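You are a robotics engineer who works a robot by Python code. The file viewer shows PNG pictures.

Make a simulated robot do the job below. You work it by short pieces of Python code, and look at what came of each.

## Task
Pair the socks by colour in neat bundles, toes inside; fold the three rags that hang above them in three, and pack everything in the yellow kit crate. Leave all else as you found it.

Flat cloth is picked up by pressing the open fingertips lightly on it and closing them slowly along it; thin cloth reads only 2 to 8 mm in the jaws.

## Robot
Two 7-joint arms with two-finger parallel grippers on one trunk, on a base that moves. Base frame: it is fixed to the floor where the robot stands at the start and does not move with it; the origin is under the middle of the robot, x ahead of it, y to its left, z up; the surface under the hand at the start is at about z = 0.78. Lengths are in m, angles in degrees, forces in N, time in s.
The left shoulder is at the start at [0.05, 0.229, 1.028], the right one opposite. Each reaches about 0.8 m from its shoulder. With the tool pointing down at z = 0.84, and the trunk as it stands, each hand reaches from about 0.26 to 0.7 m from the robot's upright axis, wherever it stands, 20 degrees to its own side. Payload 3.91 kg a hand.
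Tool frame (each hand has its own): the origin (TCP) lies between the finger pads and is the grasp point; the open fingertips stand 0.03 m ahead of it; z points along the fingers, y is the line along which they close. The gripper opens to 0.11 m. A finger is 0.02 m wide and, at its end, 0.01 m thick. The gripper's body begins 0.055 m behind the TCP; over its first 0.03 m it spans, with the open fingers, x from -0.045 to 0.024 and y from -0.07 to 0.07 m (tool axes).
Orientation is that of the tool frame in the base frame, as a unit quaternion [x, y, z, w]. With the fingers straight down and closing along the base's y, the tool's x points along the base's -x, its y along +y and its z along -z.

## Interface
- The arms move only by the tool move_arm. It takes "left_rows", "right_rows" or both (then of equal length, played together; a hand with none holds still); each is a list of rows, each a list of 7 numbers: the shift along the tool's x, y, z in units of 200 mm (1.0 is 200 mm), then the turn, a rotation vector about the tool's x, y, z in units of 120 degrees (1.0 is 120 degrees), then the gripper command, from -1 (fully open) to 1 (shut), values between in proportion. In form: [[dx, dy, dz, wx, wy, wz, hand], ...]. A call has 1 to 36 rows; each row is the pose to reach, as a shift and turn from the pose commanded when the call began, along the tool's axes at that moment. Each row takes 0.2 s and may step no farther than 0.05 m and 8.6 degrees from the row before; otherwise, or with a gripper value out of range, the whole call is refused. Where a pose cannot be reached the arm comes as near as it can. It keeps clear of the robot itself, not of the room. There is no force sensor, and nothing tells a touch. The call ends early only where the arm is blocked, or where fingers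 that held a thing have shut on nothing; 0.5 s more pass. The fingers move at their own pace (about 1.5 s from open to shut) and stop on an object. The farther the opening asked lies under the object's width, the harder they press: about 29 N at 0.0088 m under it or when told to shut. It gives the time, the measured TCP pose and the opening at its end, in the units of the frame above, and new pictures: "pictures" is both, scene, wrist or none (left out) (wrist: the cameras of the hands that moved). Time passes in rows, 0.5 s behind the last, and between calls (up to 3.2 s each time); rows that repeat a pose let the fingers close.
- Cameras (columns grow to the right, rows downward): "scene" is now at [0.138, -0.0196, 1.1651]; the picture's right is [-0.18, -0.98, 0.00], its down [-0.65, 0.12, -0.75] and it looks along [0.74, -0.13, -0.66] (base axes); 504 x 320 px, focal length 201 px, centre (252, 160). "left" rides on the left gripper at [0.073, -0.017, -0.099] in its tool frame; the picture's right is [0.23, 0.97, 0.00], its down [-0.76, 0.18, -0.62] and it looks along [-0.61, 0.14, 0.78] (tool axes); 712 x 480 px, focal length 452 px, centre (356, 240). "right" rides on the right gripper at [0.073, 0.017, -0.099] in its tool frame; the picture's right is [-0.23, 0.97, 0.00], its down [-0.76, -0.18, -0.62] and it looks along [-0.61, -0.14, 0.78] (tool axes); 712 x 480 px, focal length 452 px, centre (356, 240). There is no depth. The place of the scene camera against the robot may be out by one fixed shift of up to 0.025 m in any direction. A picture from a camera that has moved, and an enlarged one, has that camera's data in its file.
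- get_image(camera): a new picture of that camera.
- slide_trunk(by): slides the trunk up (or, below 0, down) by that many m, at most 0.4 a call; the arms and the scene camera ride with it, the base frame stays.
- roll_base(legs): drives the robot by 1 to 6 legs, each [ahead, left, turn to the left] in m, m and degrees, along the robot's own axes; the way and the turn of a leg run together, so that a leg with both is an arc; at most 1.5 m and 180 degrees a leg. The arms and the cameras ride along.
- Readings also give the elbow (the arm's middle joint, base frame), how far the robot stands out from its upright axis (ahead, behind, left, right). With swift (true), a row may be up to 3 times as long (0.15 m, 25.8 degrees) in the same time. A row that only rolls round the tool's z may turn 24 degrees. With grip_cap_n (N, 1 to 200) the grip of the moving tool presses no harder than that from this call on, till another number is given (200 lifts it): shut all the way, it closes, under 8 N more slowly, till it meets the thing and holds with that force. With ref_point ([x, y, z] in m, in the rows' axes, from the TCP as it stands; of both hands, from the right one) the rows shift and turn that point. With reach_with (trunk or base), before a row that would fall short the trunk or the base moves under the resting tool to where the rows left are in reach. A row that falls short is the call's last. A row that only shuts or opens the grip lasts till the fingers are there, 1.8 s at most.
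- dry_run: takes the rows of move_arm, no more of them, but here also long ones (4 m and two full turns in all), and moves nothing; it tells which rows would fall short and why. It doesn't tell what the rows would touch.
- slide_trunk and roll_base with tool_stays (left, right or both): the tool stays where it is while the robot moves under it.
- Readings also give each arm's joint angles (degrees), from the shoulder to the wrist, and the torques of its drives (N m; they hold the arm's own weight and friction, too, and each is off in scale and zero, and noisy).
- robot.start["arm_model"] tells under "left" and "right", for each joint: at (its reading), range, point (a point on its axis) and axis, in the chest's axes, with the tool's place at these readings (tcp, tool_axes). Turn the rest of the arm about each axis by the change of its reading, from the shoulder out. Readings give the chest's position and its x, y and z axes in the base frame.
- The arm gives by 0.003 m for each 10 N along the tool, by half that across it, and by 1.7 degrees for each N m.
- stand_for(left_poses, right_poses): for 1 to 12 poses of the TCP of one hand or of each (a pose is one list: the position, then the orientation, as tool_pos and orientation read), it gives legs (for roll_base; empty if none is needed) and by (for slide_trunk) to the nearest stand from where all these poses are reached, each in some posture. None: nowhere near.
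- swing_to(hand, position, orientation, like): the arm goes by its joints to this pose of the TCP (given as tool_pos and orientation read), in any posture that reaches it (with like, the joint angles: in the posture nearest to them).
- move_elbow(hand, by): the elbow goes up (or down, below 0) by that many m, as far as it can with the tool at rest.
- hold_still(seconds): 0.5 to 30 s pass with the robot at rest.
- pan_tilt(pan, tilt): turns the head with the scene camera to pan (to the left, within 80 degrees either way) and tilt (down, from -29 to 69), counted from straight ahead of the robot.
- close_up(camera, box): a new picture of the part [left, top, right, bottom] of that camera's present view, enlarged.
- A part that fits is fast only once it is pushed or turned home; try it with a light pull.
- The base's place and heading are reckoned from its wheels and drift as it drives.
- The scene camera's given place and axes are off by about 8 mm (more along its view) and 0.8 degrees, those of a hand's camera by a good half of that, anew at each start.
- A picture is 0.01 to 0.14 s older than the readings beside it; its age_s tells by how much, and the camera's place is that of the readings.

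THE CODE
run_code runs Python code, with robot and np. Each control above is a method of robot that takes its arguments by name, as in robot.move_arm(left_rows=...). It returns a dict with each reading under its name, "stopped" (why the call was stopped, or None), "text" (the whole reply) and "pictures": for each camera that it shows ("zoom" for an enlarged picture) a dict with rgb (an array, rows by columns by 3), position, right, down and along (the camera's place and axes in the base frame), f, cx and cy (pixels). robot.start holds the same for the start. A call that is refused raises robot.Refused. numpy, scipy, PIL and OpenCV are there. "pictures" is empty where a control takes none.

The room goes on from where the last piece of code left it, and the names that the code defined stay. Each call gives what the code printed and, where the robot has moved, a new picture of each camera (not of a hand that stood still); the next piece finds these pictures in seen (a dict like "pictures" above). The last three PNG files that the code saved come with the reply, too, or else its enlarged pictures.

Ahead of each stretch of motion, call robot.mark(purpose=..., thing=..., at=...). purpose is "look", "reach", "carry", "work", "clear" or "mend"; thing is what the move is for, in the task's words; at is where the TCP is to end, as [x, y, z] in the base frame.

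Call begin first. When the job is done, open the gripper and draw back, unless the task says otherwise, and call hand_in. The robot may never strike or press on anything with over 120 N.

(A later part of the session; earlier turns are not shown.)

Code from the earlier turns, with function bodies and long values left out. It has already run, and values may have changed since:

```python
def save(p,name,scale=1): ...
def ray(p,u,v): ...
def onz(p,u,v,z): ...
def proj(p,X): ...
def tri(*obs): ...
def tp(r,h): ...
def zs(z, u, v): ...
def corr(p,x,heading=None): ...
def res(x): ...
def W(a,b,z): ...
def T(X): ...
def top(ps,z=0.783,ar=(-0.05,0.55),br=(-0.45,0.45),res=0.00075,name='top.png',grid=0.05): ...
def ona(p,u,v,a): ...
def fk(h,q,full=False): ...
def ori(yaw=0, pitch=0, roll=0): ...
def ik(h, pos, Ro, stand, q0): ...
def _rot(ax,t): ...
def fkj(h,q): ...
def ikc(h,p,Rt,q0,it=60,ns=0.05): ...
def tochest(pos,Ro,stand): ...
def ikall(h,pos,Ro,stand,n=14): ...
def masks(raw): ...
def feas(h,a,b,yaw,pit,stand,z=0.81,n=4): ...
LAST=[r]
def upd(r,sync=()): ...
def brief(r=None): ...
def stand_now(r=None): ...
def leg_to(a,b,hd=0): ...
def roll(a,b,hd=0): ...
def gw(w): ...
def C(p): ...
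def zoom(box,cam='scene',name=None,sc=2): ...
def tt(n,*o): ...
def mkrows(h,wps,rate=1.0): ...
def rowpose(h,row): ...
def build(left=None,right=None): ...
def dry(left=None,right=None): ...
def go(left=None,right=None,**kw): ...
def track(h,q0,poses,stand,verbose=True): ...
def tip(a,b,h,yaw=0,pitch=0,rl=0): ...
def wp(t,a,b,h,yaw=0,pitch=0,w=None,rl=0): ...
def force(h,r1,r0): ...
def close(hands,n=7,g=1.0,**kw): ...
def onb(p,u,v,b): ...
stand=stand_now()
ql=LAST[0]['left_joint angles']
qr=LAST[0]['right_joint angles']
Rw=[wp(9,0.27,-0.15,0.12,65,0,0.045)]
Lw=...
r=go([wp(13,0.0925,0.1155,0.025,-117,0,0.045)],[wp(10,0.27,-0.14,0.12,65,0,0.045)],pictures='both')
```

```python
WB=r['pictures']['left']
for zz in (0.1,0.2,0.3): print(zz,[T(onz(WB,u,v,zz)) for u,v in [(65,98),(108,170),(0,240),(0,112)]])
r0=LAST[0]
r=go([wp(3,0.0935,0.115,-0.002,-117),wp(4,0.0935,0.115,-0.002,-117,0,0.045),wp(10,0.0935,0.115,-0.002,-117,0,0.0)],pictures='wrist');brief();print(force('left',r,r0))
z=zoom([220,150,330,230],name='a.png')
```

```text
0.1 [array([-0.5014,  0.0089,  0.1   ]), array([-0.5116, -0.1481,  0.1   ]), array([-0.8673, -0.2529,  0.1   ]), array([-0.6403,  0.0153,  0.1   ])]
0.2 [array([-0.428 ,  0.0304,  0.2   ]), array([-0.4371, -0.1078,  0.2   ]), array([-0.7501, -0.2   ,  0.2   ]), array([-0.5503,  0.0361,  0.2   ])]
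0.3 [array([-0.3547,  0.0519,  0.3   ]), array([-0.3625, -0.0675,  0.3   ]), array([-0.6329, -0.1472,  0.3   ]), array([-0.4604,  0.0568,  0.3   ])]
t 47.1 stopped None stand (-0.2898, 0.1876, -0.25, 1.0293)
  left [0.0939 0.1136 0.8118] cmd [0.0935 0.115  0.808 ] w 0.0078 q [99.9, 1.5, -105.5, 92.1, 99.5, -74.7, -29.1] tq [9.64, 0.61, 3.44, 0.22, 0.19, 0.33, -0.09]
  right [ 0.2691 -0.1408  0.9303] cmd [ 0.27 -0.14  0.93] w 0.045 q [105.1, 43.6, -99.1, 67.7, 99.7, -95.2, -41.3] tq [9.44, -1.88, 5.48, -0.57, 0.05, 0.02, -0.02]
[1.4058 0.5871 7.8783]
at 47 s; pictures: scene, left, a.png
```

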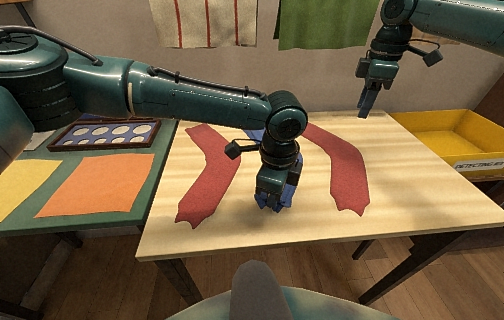

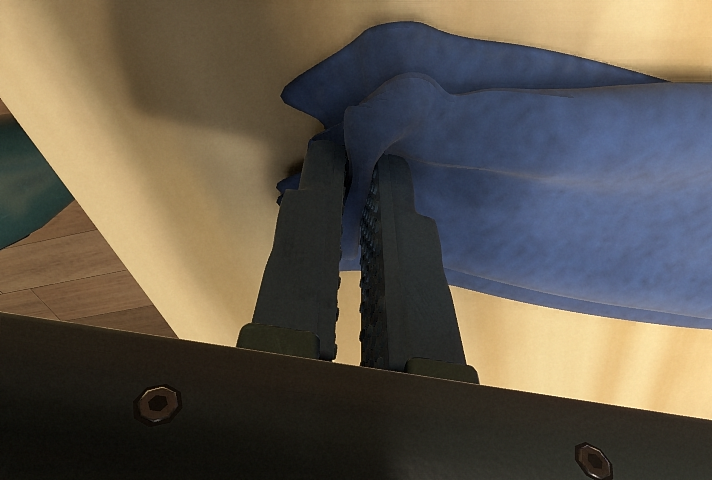

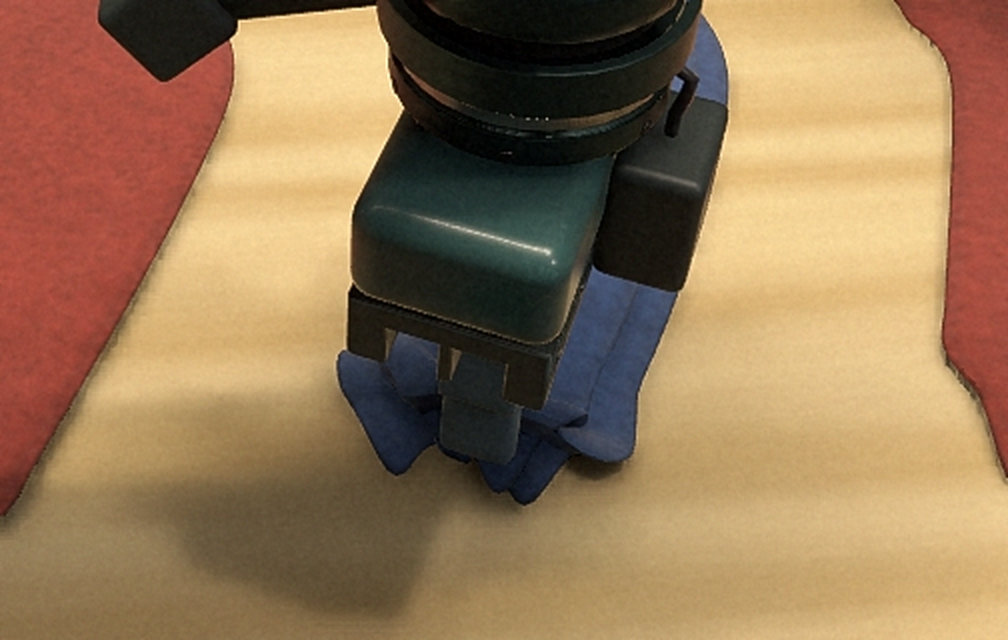

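```python
robot.mark(purpose='work',thing='blue socks',at=list(tip(0.13,0.07,0.02,-97,0,-30)[0]))
r=go([wp(2,0.085,0.115,0.012,-117),wp(7,-0.035,0.115,0.014,-117)],pictures='both');brief()
z=zoom([190,100,390,260],name='a.png')
_=top([C(r['pictures']['scene']),z],br=(-0.1,0.3),ar=(-0.1,0.5),res=0.0007,name='b.png')
```

```text
t 48.9 stopped None stand (-0.2898, 0.1876, -0.25, 1.0293)
  left [-0.0348  0.1148  0.824 ] cmd [-0.035  0.115  0.824] w 0.0068 q [105.3, -1.8, -103.3, 114.1, 99.0, -71.6, -4.5] tq [9.99, 1.61, 5.53, -0.5, 0.07, 0.17, -0.05]
  right [ 0.2695 -0.1407  0.93  ] cmd [ 0.27 -0.14  0.93] w 0.045 q [105.1, 43.6, -99.1, 67.7, 99.7, -95.2, -41.3] tq [9.46, -1.3, 5.36, -0.35, 0.1, 0.02, 0.01]
at 49 s; pictures: scene, left, a.png, b.png
```

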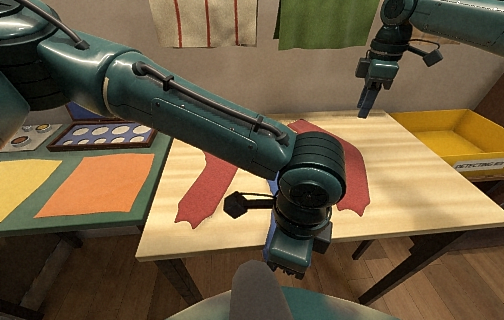

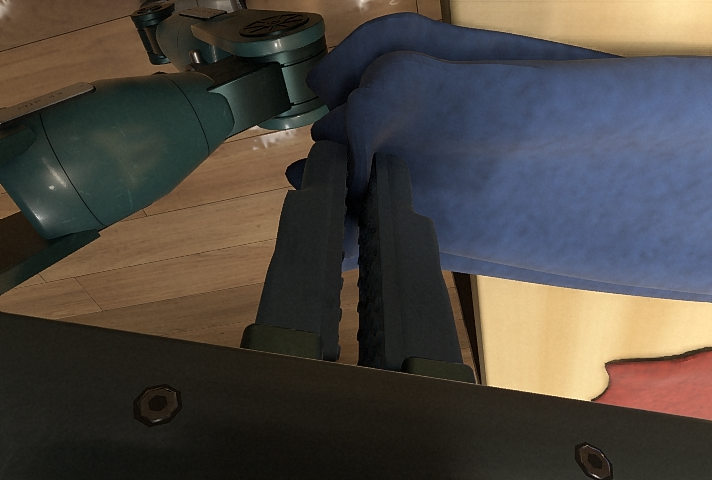

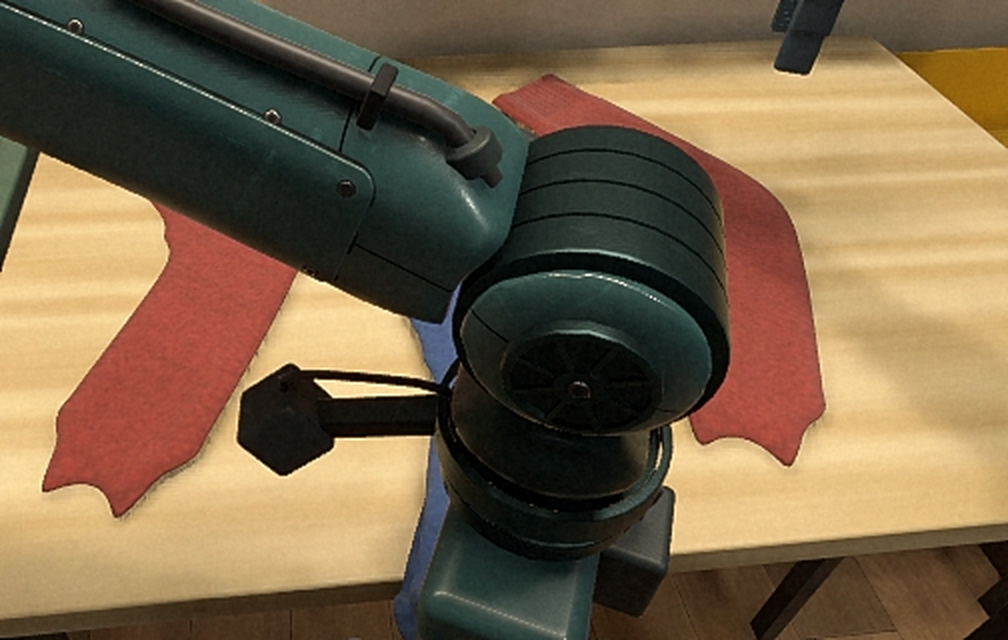

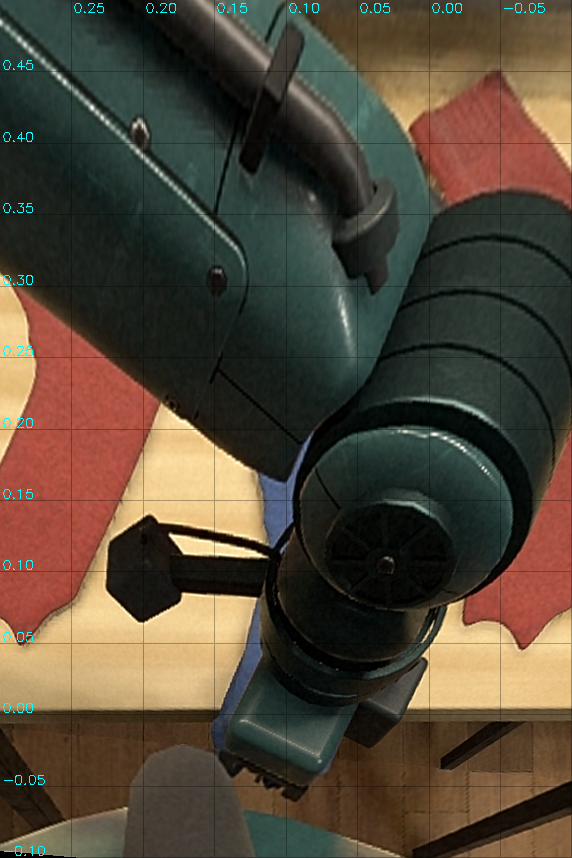

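```python
Lw=[wp(2,-0.018,0.110,0.048,-114,0,rl=-4),wp(4,0.022,0.097,0.076,-109,0,rl=-12),wp(6,0.068,0.083,0.078,-104,0,rl=-20),wp(8,0.108,0.074,0.052,-99,0,rl=-27),wp(10,0.127,0.071,0.024,-97,0,rl=-30)]
r=go(Lw,pictures='both');brief()
z=zoom([200,120,380,250],name='a.png')
```

```text
t 51.6 stopped None stand (-0.2898, 0.1876, -0.25, 1.0289)
  left [0.1415 0.0688 0.83  ] cmd [0.1419 0.0692 0.83  ] w 0.0066 q [89.4, -21.5, -100.7, 31.2, 120.6, -105.1, -42.8] tq [14.36, 0.28, 2.53, -0.4, 0.19, -0.02, -0.04]
  right [ 0.2694 -0.1407  0.9301] cmd [ 0.27 -0.14  0.93] w 0.045 q [105.1, 43.6, -99.0, 67.7, 99.7, -95.2, -41.4] tq [9.26, -2.05, 5.36, -0.47, 0.08, -0.03, 0.04]
at 52 s; pictures: scene, left, a.png
```

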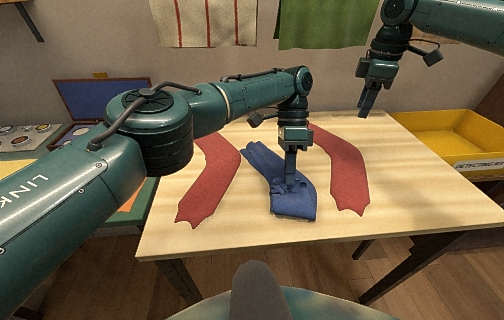

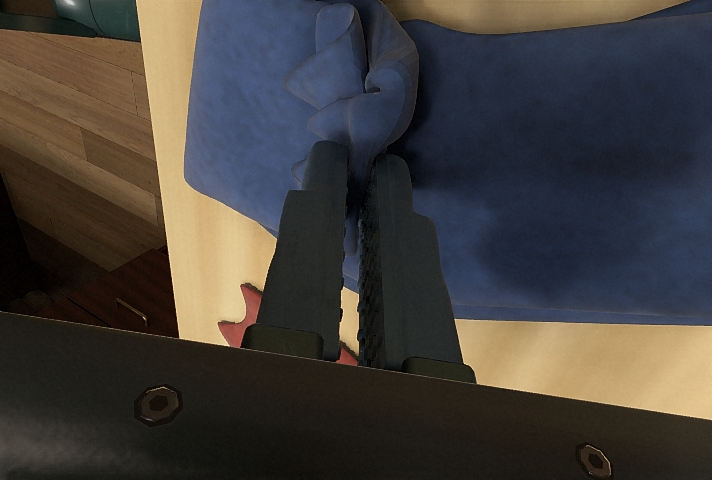

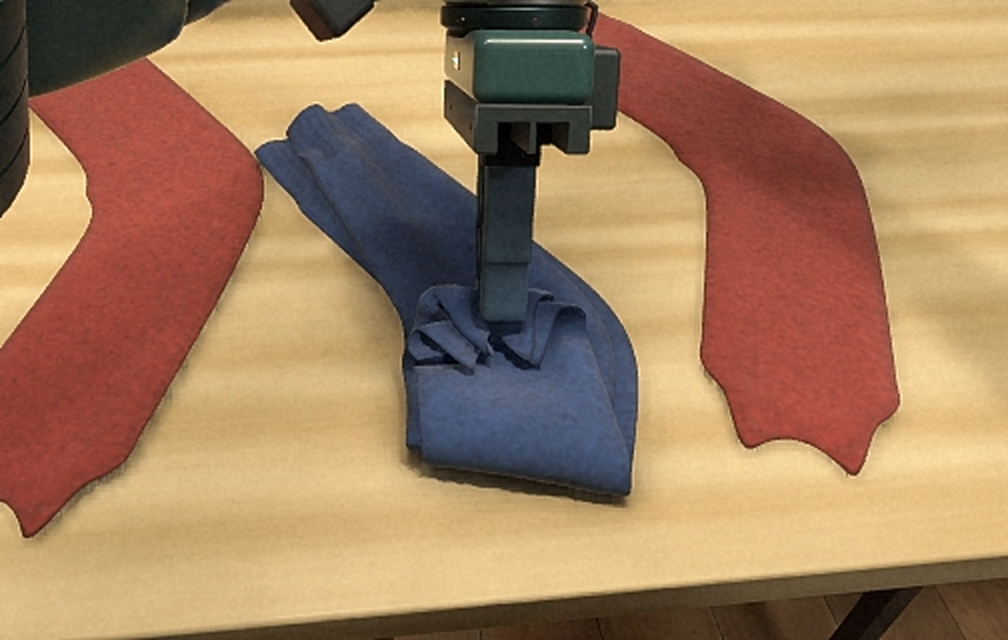

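```python
robot.mark(purpose='clear',thing='blue socks',at=list(W(0.08,0.33,0.93)))
Lw=[wp(3,0.127,0.071,0.025,-97,0,0.04,rl=-30),wp(6,0.14,0.085,0.065,-95,0,0.045,rl=-22),wp(14,0.08,0.34,0.12,-60,0,0.045,rl=0)]
Rw=[wp(6,0.27,-0.14,0.12,65,0),wp(14,0.27,0.0,0.10,95,0)]
r=go(Lw,Rw,pictures='both');brief()
z=zoom([210,120,360,235],name='a.png')
_=top([C(r['pictures']['scene']),z],z=0.786,br=(-0.1,0.3),ar=(-0.02,0.4),res=0.0005,name='b.png',grid=0.02)
```

```text
t 60.1 stopped None stand (-0.2898, 0.1876, -0.25, 1.0291)
  left [0.0804 0.3396 0.9306] cmd [0.08 0.34 0.93] w 0.0449 q [119.8, 44.2, -106.0, 119.4, 110.6, -84.7, 11.2] tq [10.83, -1.66, 4.61, -1.59, -0.16, 0.28, -0.06]
  right [ 0.2694 -0.0004  0.9101] cmd [0.27 0.   0.91] w 0.045 q [101.2, 30.0, -95.8, 71.4, 99.1, -93.0, -53.8] tq [10.15, 0.45, 5.71, -0.36, 0.12, 0.05, 0.05]
at 60 s; pictures: scene, right, left, a.png, b.png
```

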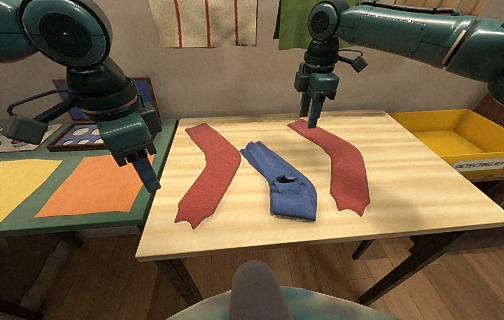

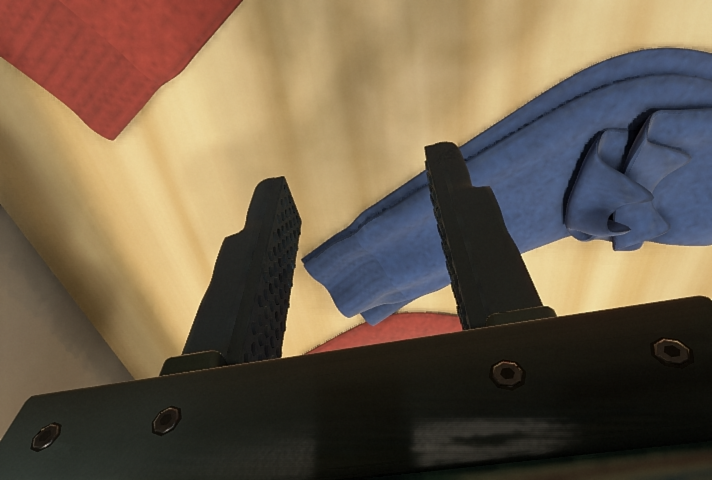

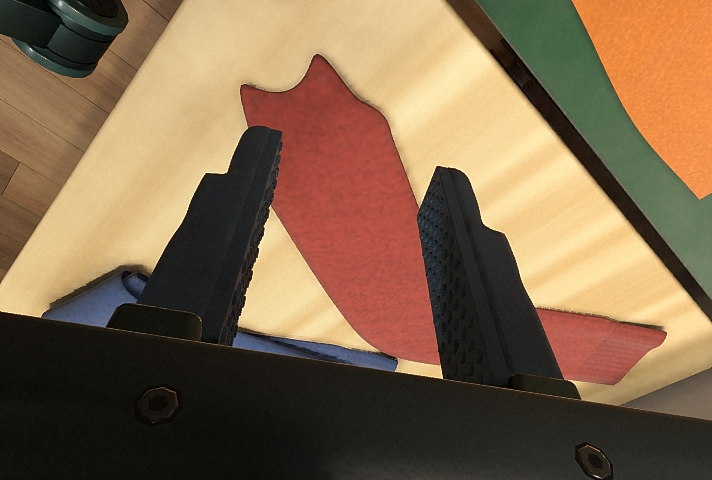

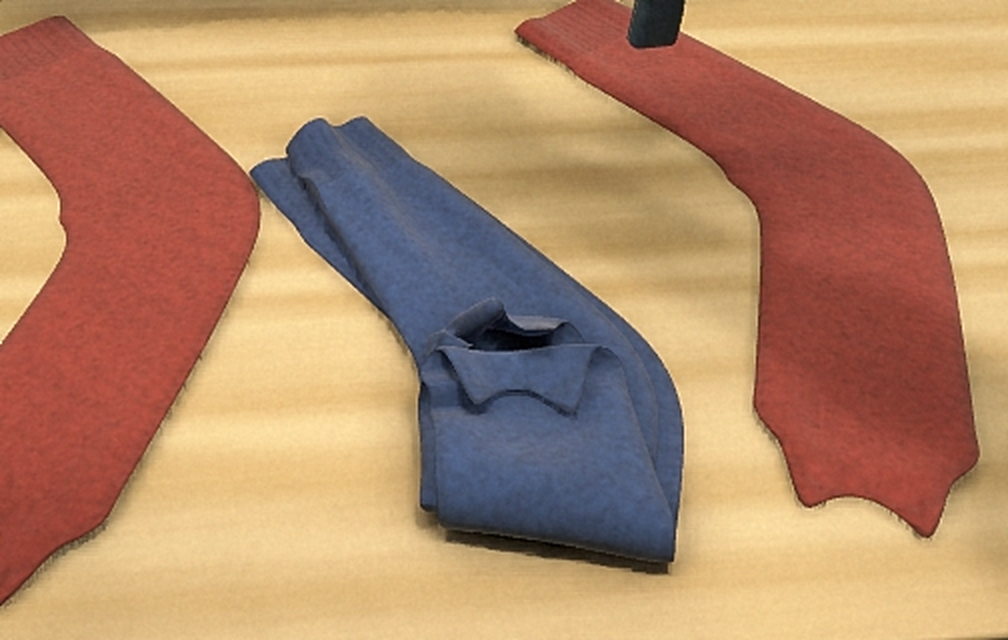

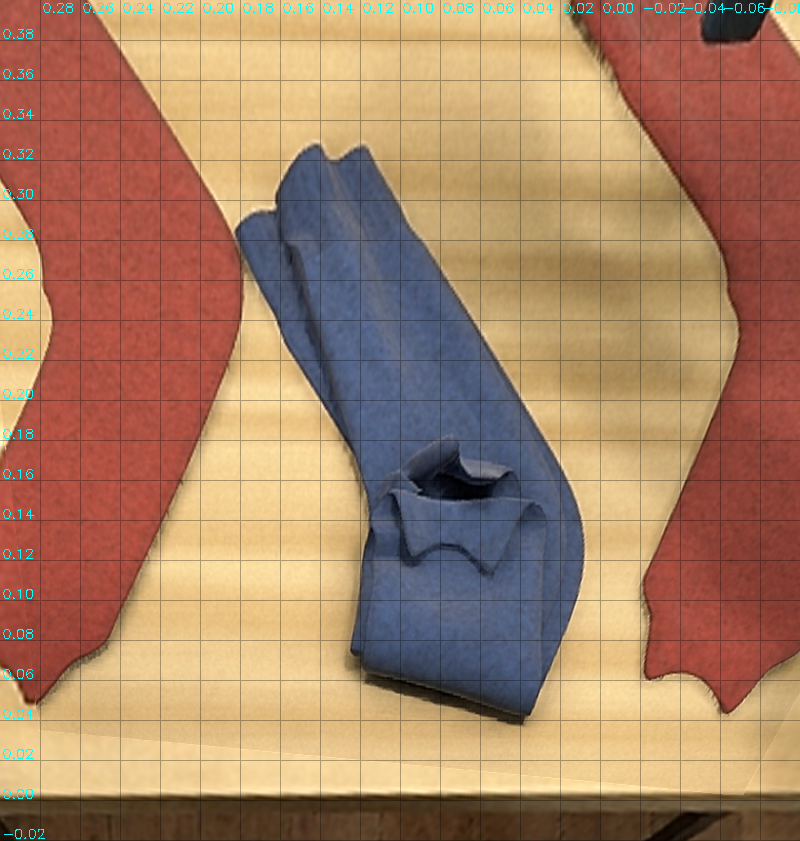

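```python
robot.mark(purpose='reach',thing='cuffs of the blue socks',at=list(tip(0.296,0.135,0,120,0,4)[0]))
Rw=[wp(7,0.296,0.135,0.028,120,0,0.04,rl=4)]
d=dry(None,Rw+[wp(9,0.296,0.135,0.0,120,0,0.04,rl=4),wp(15,0.19,0.085,0.11,108,0,rl=-20),wp(21,0.08,0.07,0.04,92,0,rl=-38)])
r=go(None,Rw,pictures='both');brief()
_=top([r['pictures']['right']],br=(0.04,0.24),ar=(0.2,0.4),res=0.0003,name='b.png',grid=0.02)
```

```text
21 rows right hand would fall short: row 21 (row 21: joint 4 at its end (1 is at the shoulder); short by 0.012 m and 2.0 degrees; the last pose is in reach with the trunk moved by 0.05 m; with reach_with the robot looks for a place from which the rows are in reach)
t 61.9 stopped None stand (-0.2898, 0.1876, -0.25, 1.0283)
  left [0.0804 0.3397 0.9307] cmd [0.08 0.34 0.93] w 0.0449 q [119.8, 44.2, -105.9, 119.2, 110.9, -84.8, 11.0] tq [10.19, -0.64, 5.16, -1.4, -0.08, 0.25, -0.08]
  right [0.2971 0.1357 0.8374] cmd [0.2978 0.136  0.8379] w 0.039 q [93.2, 2.4, -98.7, 43.4, 99.0, -90.4, -79.5] tq [11.28, 0.3, 4.05, -0.32, -0.02, 0.0, -0.04]
at 62 s; pictures: scene, right, b.png
```

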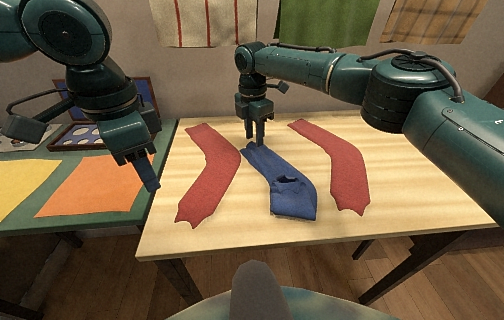

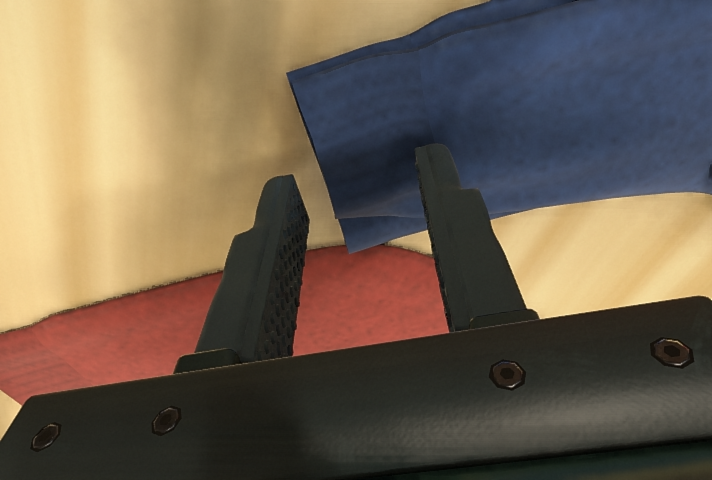

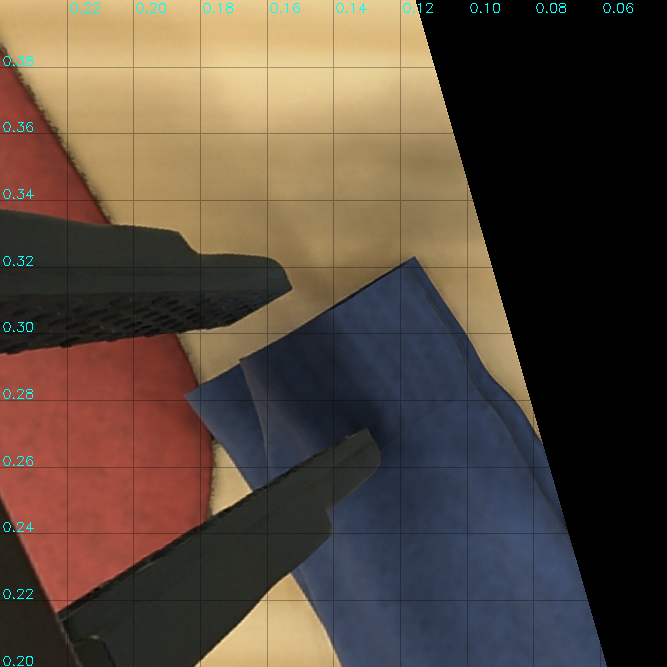

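```python
P=r['pictures']['right'];p,Ro=tp(r,'right')
for sg,(u,v) in ((-1,(292,175)),(1,(416,148))):
    o,dv=ray(P,u,v);ot=Ro.inv().apply(o-p);dt=Ro.inv().apply(dv);print(ot+dt*(0.03-ot[2])/dt[2])
r0=LAST[0]
r=go(None,[wp(3,0.290,0.138,-0.001,121,0,rl=4),wp(4,0.290,0.138,-0.001,121,0,0.04,rl=4)],pictures='wrist');brief();print(force('right',r,r0))
```

```text
[ 0.0052 -0.0198  0.03  ]
[0.0056 0.0208 0.03  ]
t 62.9 stopped None stand (-0.2898, 0.1876, -0.25, 1.0285)
  left [0.0802 0.3398 0.9308] cmd [0.08 0.34 0.93] w 0.0449 q [119.8, 44.2, -105.9, 119.2, 110.9, -84.8, 11.0] tq [9.79, -1.18, 4.8, -1.55, -0.09, 0.3, -0.05]
  right [0.2923 0.1381 0.8119] cmd [0.2918 0.1391 0.8089] w 0.0387 q [90.7, 3.0, -98.9, 45.5, 97.3, -87.9, -78.8] tq [8.7, 0.27, 3.12, 0.04, 0.08, -0.09, 0.0]
[0.9384 0.1337 4.4198]
at 63 s; pictures: scene, right
```

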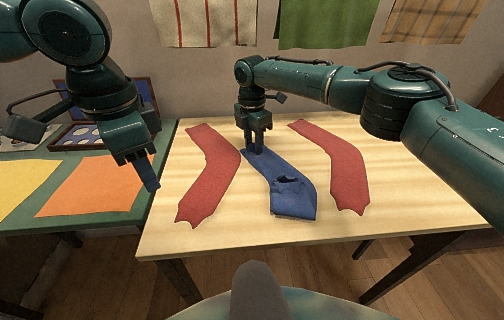

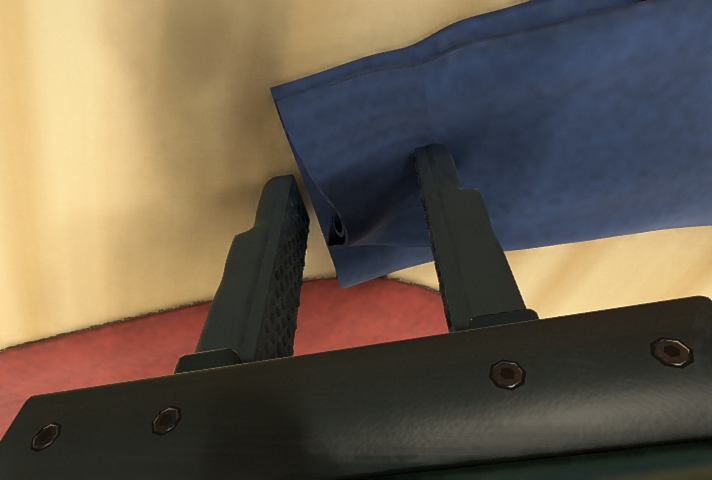

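```python
r=go(None,[wp(7,0.290,0.138,-0.003,121,0,0.0,rl=7),wp(8,0.290,0.138,-0.003,121,0,0.0,rl=7)],pictures='wrist');brief();print(force('right',r,r0))
z=zoom([215,115,325,195],name='a.png')
```

```text
t 64.6 stopped None stand (-0.2898, 0.1876, -0.25, 1.0285)
  left [0.0796 0.3398 0.9309] cmd [0.08 0.34 0.93] w 0.0449 q [119.8, 44.2, -105.9, 119.2, 110.9, -84.8, 11.0] tq [10.28, -1.13, 4.9, -1.67, -0.07, 0.21, -0.08]
  right [0.2923 0.1381 0.8124] cmd [0.2931 0.1399 0.8068] w 0.0078 q [90.2, -0.3, -98.9, 39.0, 98.0, -91.3, -82.0] tq [7.83, 0.17, 2.33, 0.09, -0.04, 0.47, 0.01]
[-1.2905 -0.8188  7.3675]
at 65 s; pictures: scene, right, a.png
```

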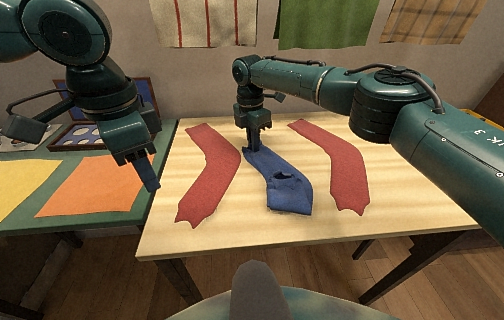

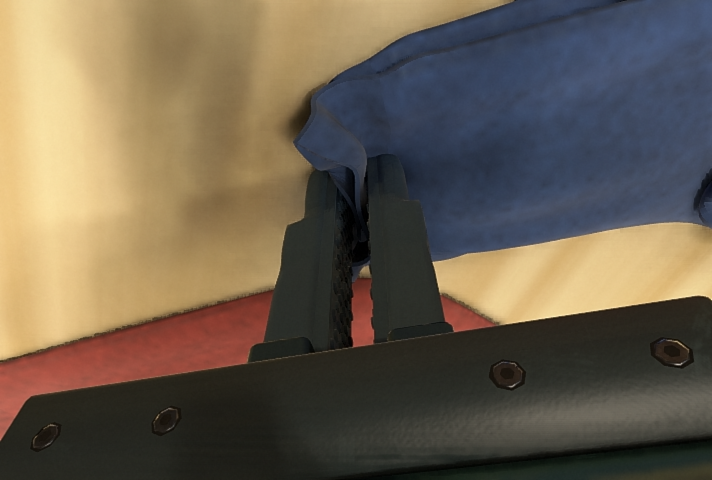

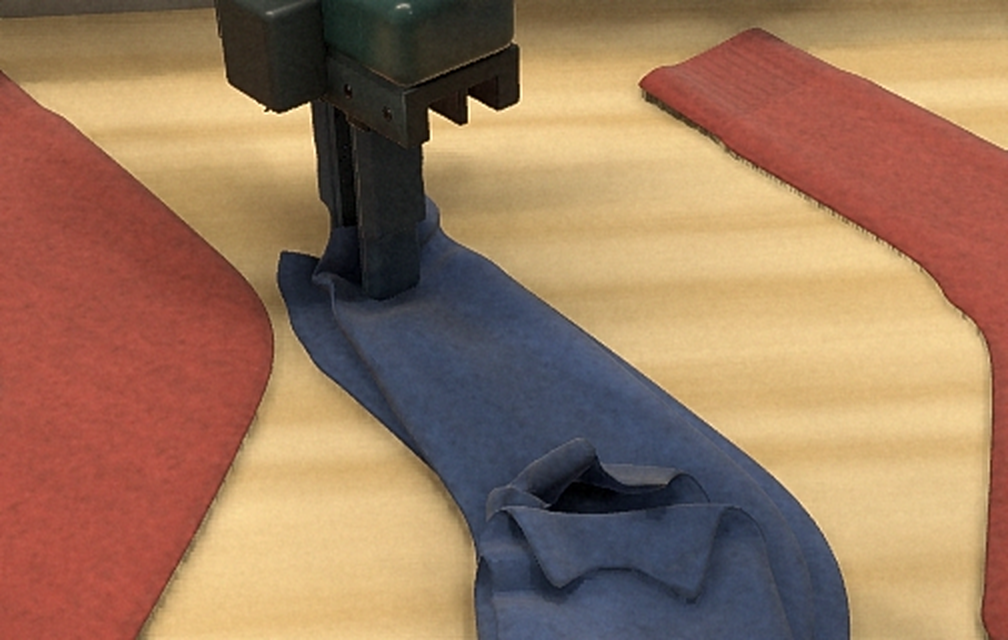

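```python
robot.mark(purpose='work',thing='cuffs of the blue socks',at=list(tip(0.078,0.083,0.035,91,0,-32)[0]))
r=go(None,[wp(3,0.277,0.131,0.045,118,0,rl=2),wp(5,0.245,0.116,0.083,113,0,rl=-7)],pictures='wrist');brief()
z=zoom([215,105,345,225],name='a.png')
Rw=[wp(3,0.18,0.095,0.11,104,0,rl=-18),wp(5,0.125,0.087,0.092,97,0,rl=-27),wp(7,0.09,0.084,0.058,93,0,rl=-31),wp(9,0.079,0.083,0.034,91,0,rl=-32)]
d=dry(None,Rw)
```

```text
t 66.2 stopped None stand (-0.2898, 0.1876, -0.25, 1.029)
  left [0.0804 0.3397 0.9307] cmd [0.08 0.34 0.93] w 0.0449 q [119.7, 44.2, -106.0, 119.2, 110.8, -84.7, 11.0] tq [10.51, -1.61, 5.16, -1.4, -0.04, 0.21, -0.08]
  right [0.2418 0.1144 0.893 ] cmd [0.2416 0.1146 0.8928] w 0.0043 q [100.5, 21.9, -96.0, 81.3, 95.5, -83.9, -53.8] tq [9.85, -0.36, 6.05, -0.97, 0.01, 0.07, -0.02]
9 rows every row is in reach
at 66 s; pictures: scene, right, a.png
```

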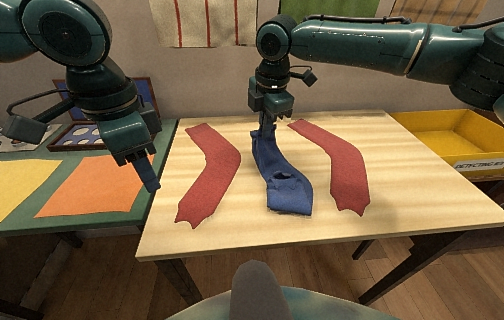

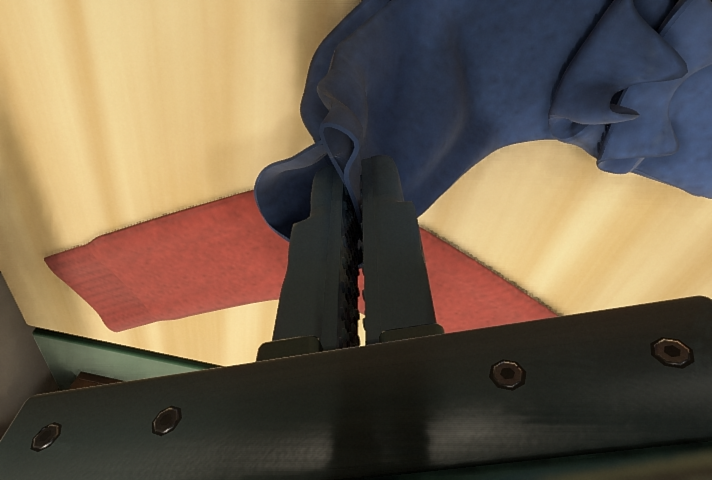

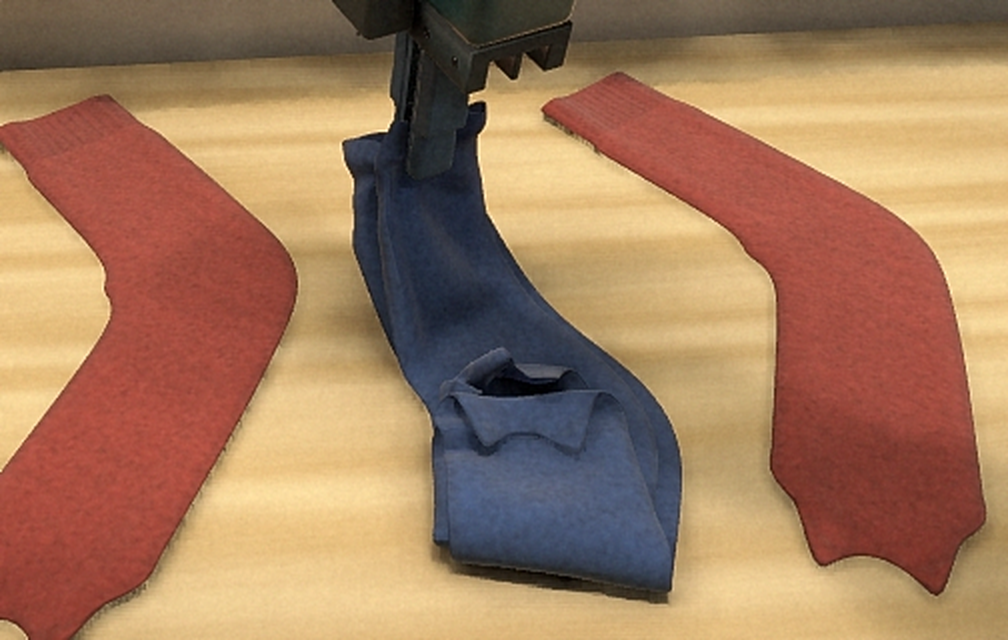

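```python
Rw=[wp(3,0.18,0.095,0.105,104,0,rl=-18),wp(5,0.127,0.087,0.089,97,0,rl=-27),wp(7,0.093,0.084,0.058,93,0,rl=-31),wp(9,0.08,0.083,0.034,91,0,rl=-32)]
r=go(None,Rw,pictures='wrist');brief()
z=zoom([230,145,340,235],name='a.png')
wl=robot.get_image(camera='left')['pictures']['left']
```

```text
t 68.5 stopped None stand (-0.2898, 0.1876, -0.25, 1.0285)
  left [0.0803 0.3395 0.9308] cmd [0.08 0.34 0.93] w 0.0449 q [119.8, 44.2, -105.9, 119.2, 110.9, -84.8, 11.0] tq [10.21, -1.16, 5.06, -1.56, -0.08, 0.26, -0.05]
  right [0.0636 0.0824 0.8391] cmd [0.0641 0.0827 0.8394] w 0.0042 q [100.3, 35.3, -106.6, 140.9, 56.0, -85.8, 18.5] tq [6.08, -0.65, 5.19, 0.22, -0.28, -0.21, 0.06]
at 69 s; pictures: scene, right, a.png
```

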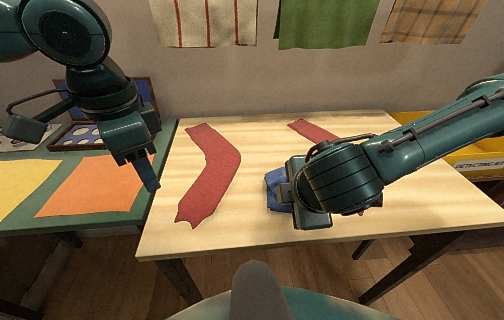

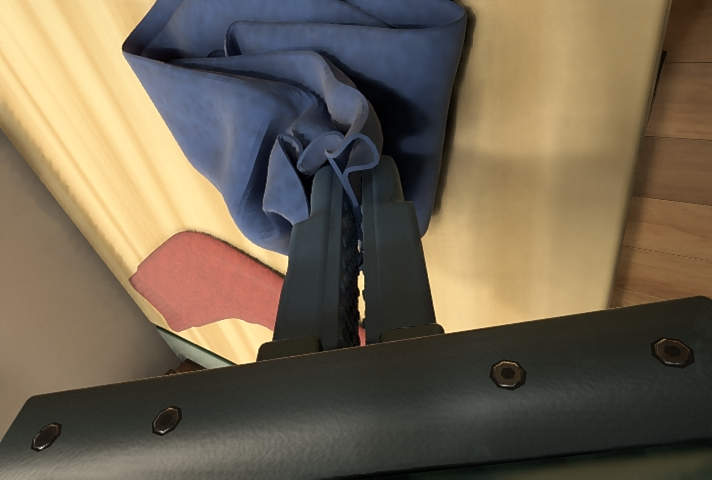

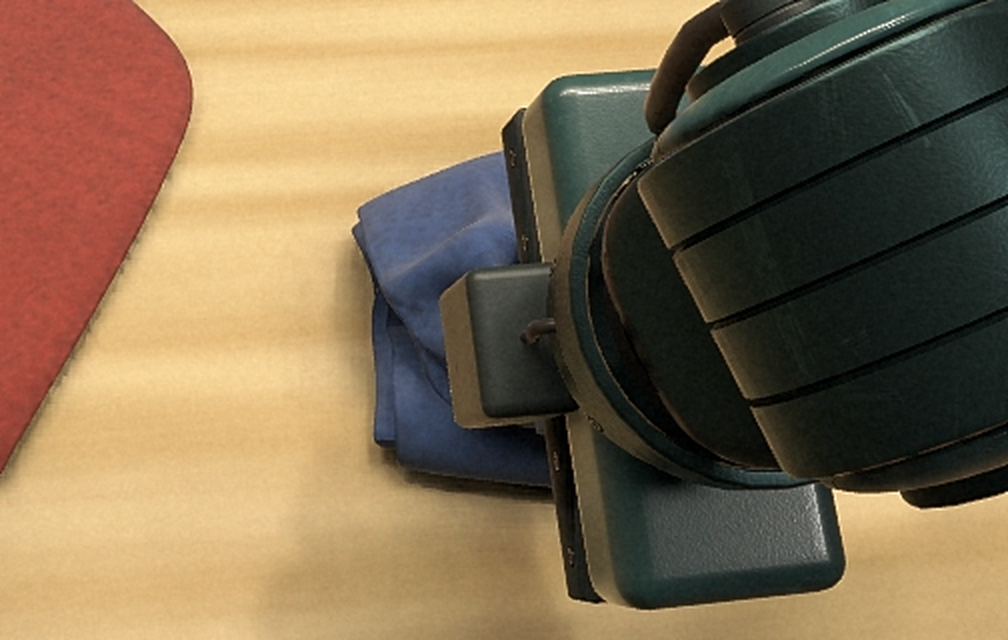

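```python
robot.mark(purpose='clear',thing='blue socks',at=list(W(0.2,-0.1,0.94)))
Rw=[wp(3,0.079,0.083,0.035,91,0,0.04,rl=-31),wp(6,0.068,0.08,0.08,88,0,0.045,rl=-24),wp(15,0.22,-0.10,0.13,40,10,0.045,rl=0)]
r=go(None,Rw,pictures='wrist');brief()
z=zoom([245,155,335,227],name='a.png')
_=top([C(r['pictures']['scene']),z],z=0.795,br=(-0.05,0.2),ar=(0.0,0.25),res=0.0003,name='b.png',grid=0.02)
```

```text
t 72.3 stopped None stand (-0.2898, 0.1876, -0.25, 1.0289)
  left [0.0803 0.3396 0.9307] cmd [0.08 0.34 0.93] w 0.0449 q [119.7, 44.2, -106.0, 119.2, 110.9, -84.8, 11.0] tq [10.44, -1.53, 5.18, -1.59, -0.03, 0.23, -0.11]
  right [ 0.2153 -0.1046  0.9408] cmd [ 0.216  -0.1033  0.9409] w 0.0449 q [105.6, 55.5, -93.8, 92.2, 99.6, -88.9, -3.0] tq [7.95, -2.99, 6.18, -0.82, 0.1, 0.2, 0.01]
Traceback (most recent call last):
  File "code39", line 5, in <module>
    _=top([C(r['pictures']['scene']),z],z=0.795,br=(-0.05,0.2),ar=(0.0,0.25),res=0.0003,name='b.png',grid=0.02)
             ~~~~~~~~~~~~~^^^^^^^^^
KeyError: 'scene'
at 72 s; pictures: scene, right, a.png
```

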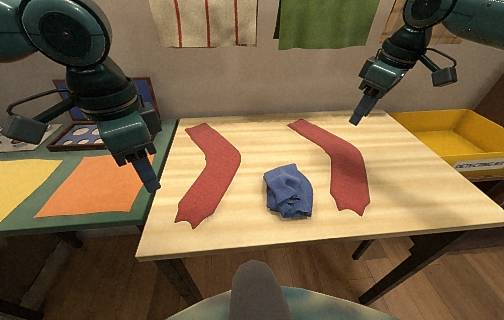

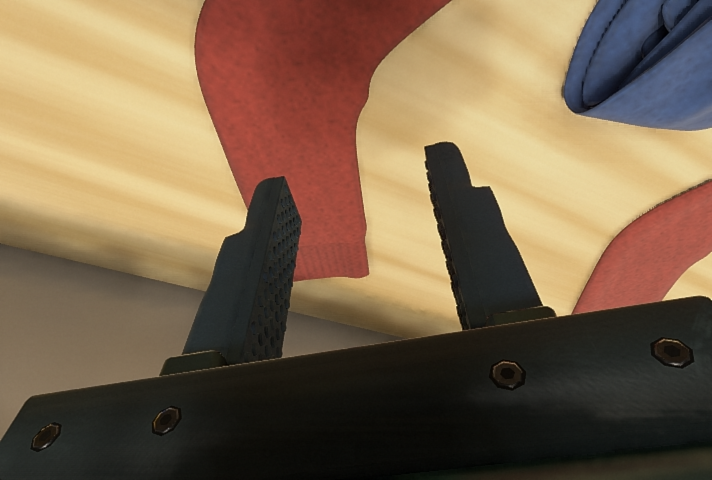

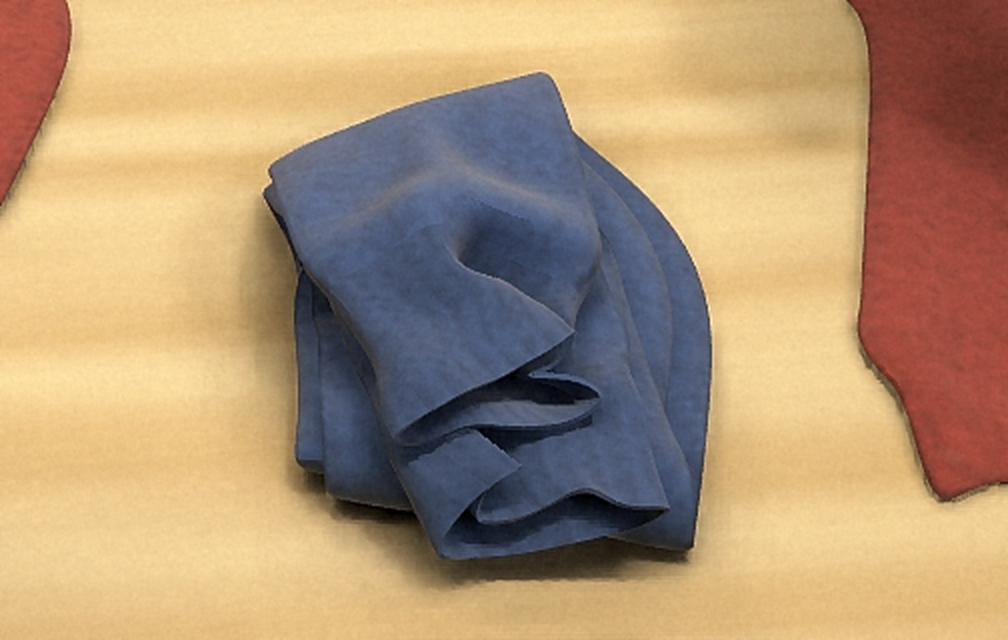

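```python
S5=C(seen['scene'])
_=top([S5,z],z=0.795,br=(-0.05,0.2),ar=(0.0,0.25),res=0.0003,name='b.png',grid=0.02)
za=zoom([160,110,380,235])
_=top([S5,za],br=(-0.25,0.42),ar=(-0.02,0.5),res=0.0006,name='a.png')
zw=zoom([520,0,712,140],'right',name='c.png',sc=1.3)
```

```text
at 72 s; pictures: b.png, a.png, c.png
```

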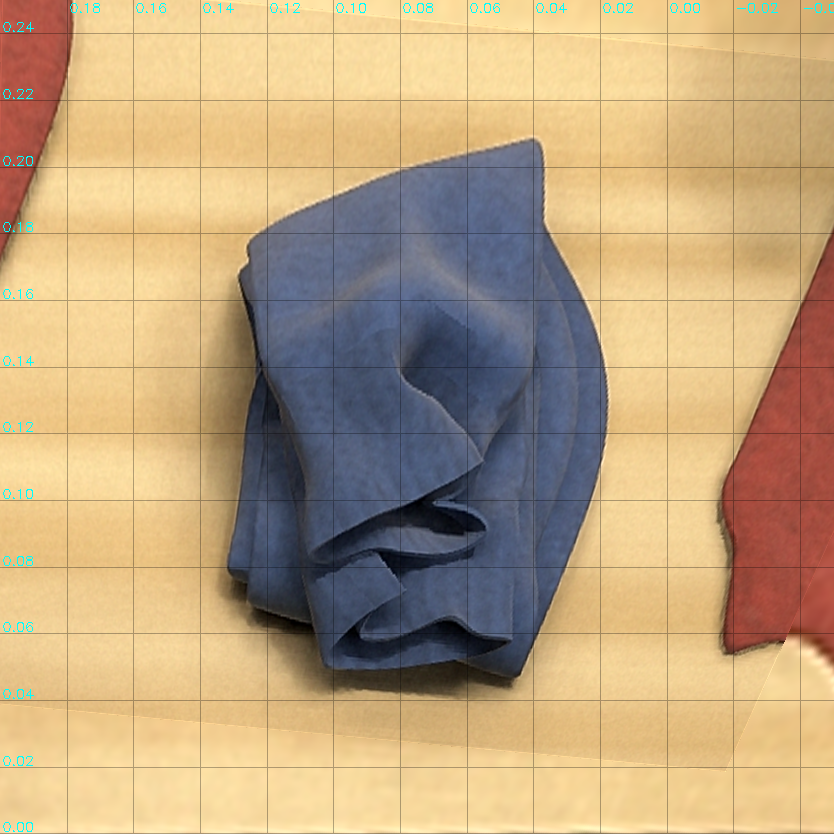

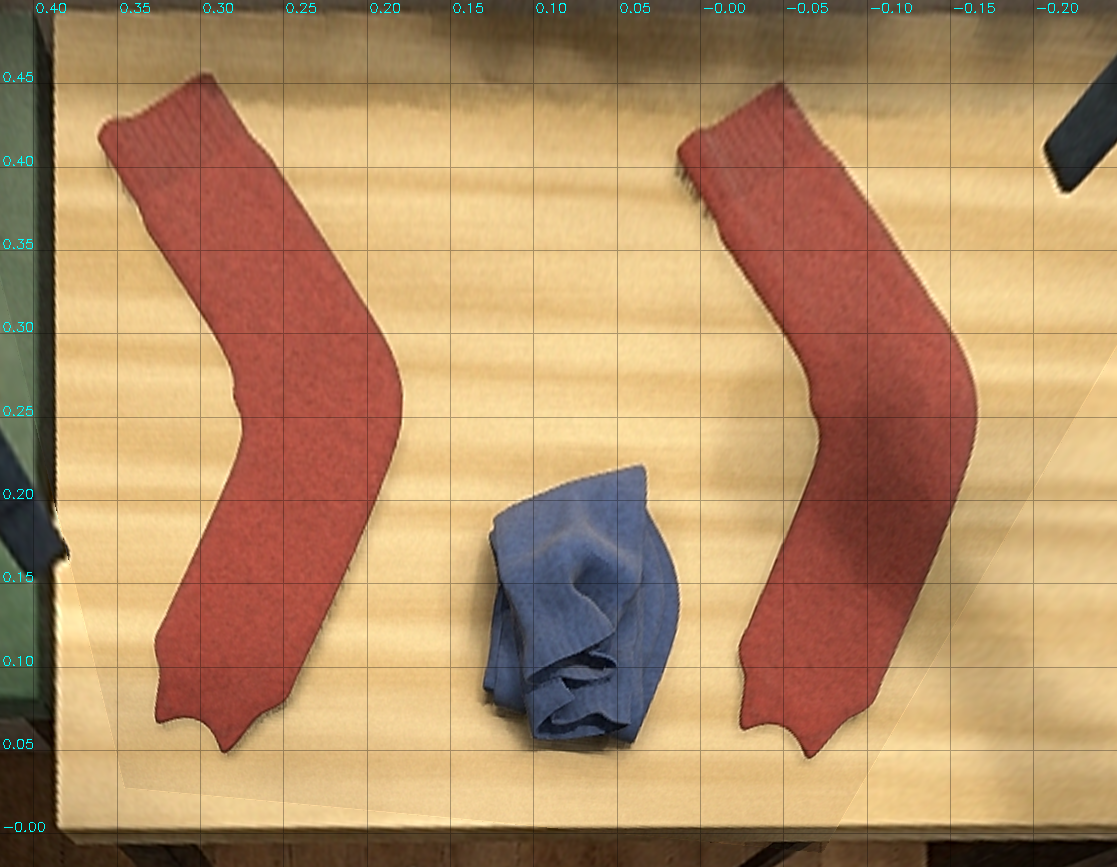

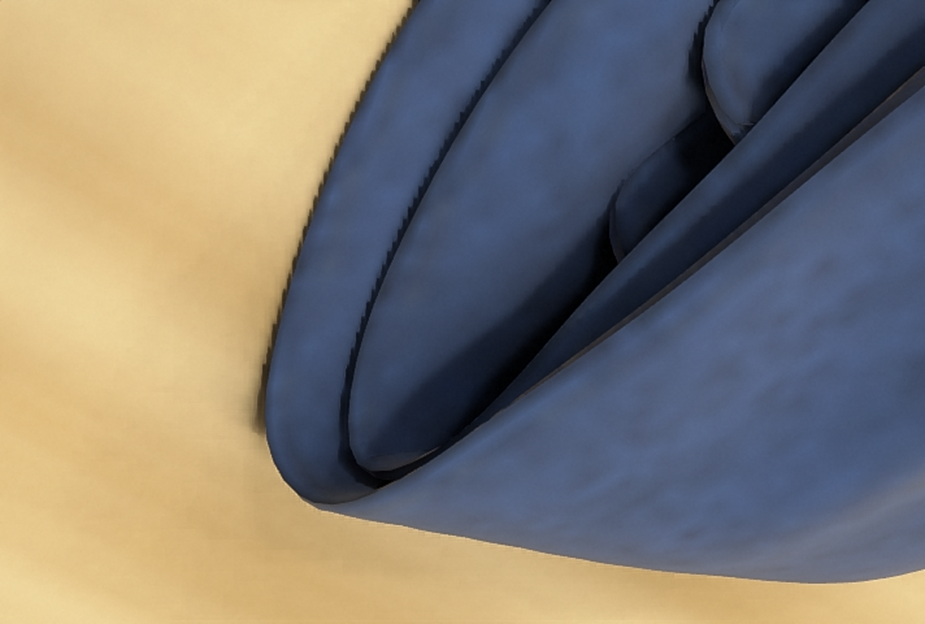

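```python
robot.mark(purpose='reach',thing='red sock',at=list(W(0.085,0.295,0.81)))
r=roll(-0.292,0.40);brief()
S6=C(r['pictures']['scene']);za=zoom([200,105,420,240])
_=top([S6,za],br=(-0.25,0.42),ar=(-0.02,0.5),res=0.0006,name='a.png')
```

```text
t 74.6 stopped None stand (-0.2916, 0.3975, -0.05, 1.0288)
  left [0.0797 0.5505 0.9303] cmd [0.0797 0.5505 0.9303] w 0.0449 q [119.7, 44.2, -105.9, 119.3, 110.8, -84.7, 11.1] tq [10.31, -1.88, 5.07, -1.5, 0.03, 0.26, -0.11]
  right [0.2152 0.1069 0.9413] cmd [0.2152 0.1069 0.9413] w 0.0449 q [105.6, 55.5, -93.7, 92.2, 99.6, -88.9, -2.9] tq [8.1, -1.63, 6.03, -0.73, 0.04, 0.1, 0.04]
at 75 s; pictures: scene, right, left, a.png
```

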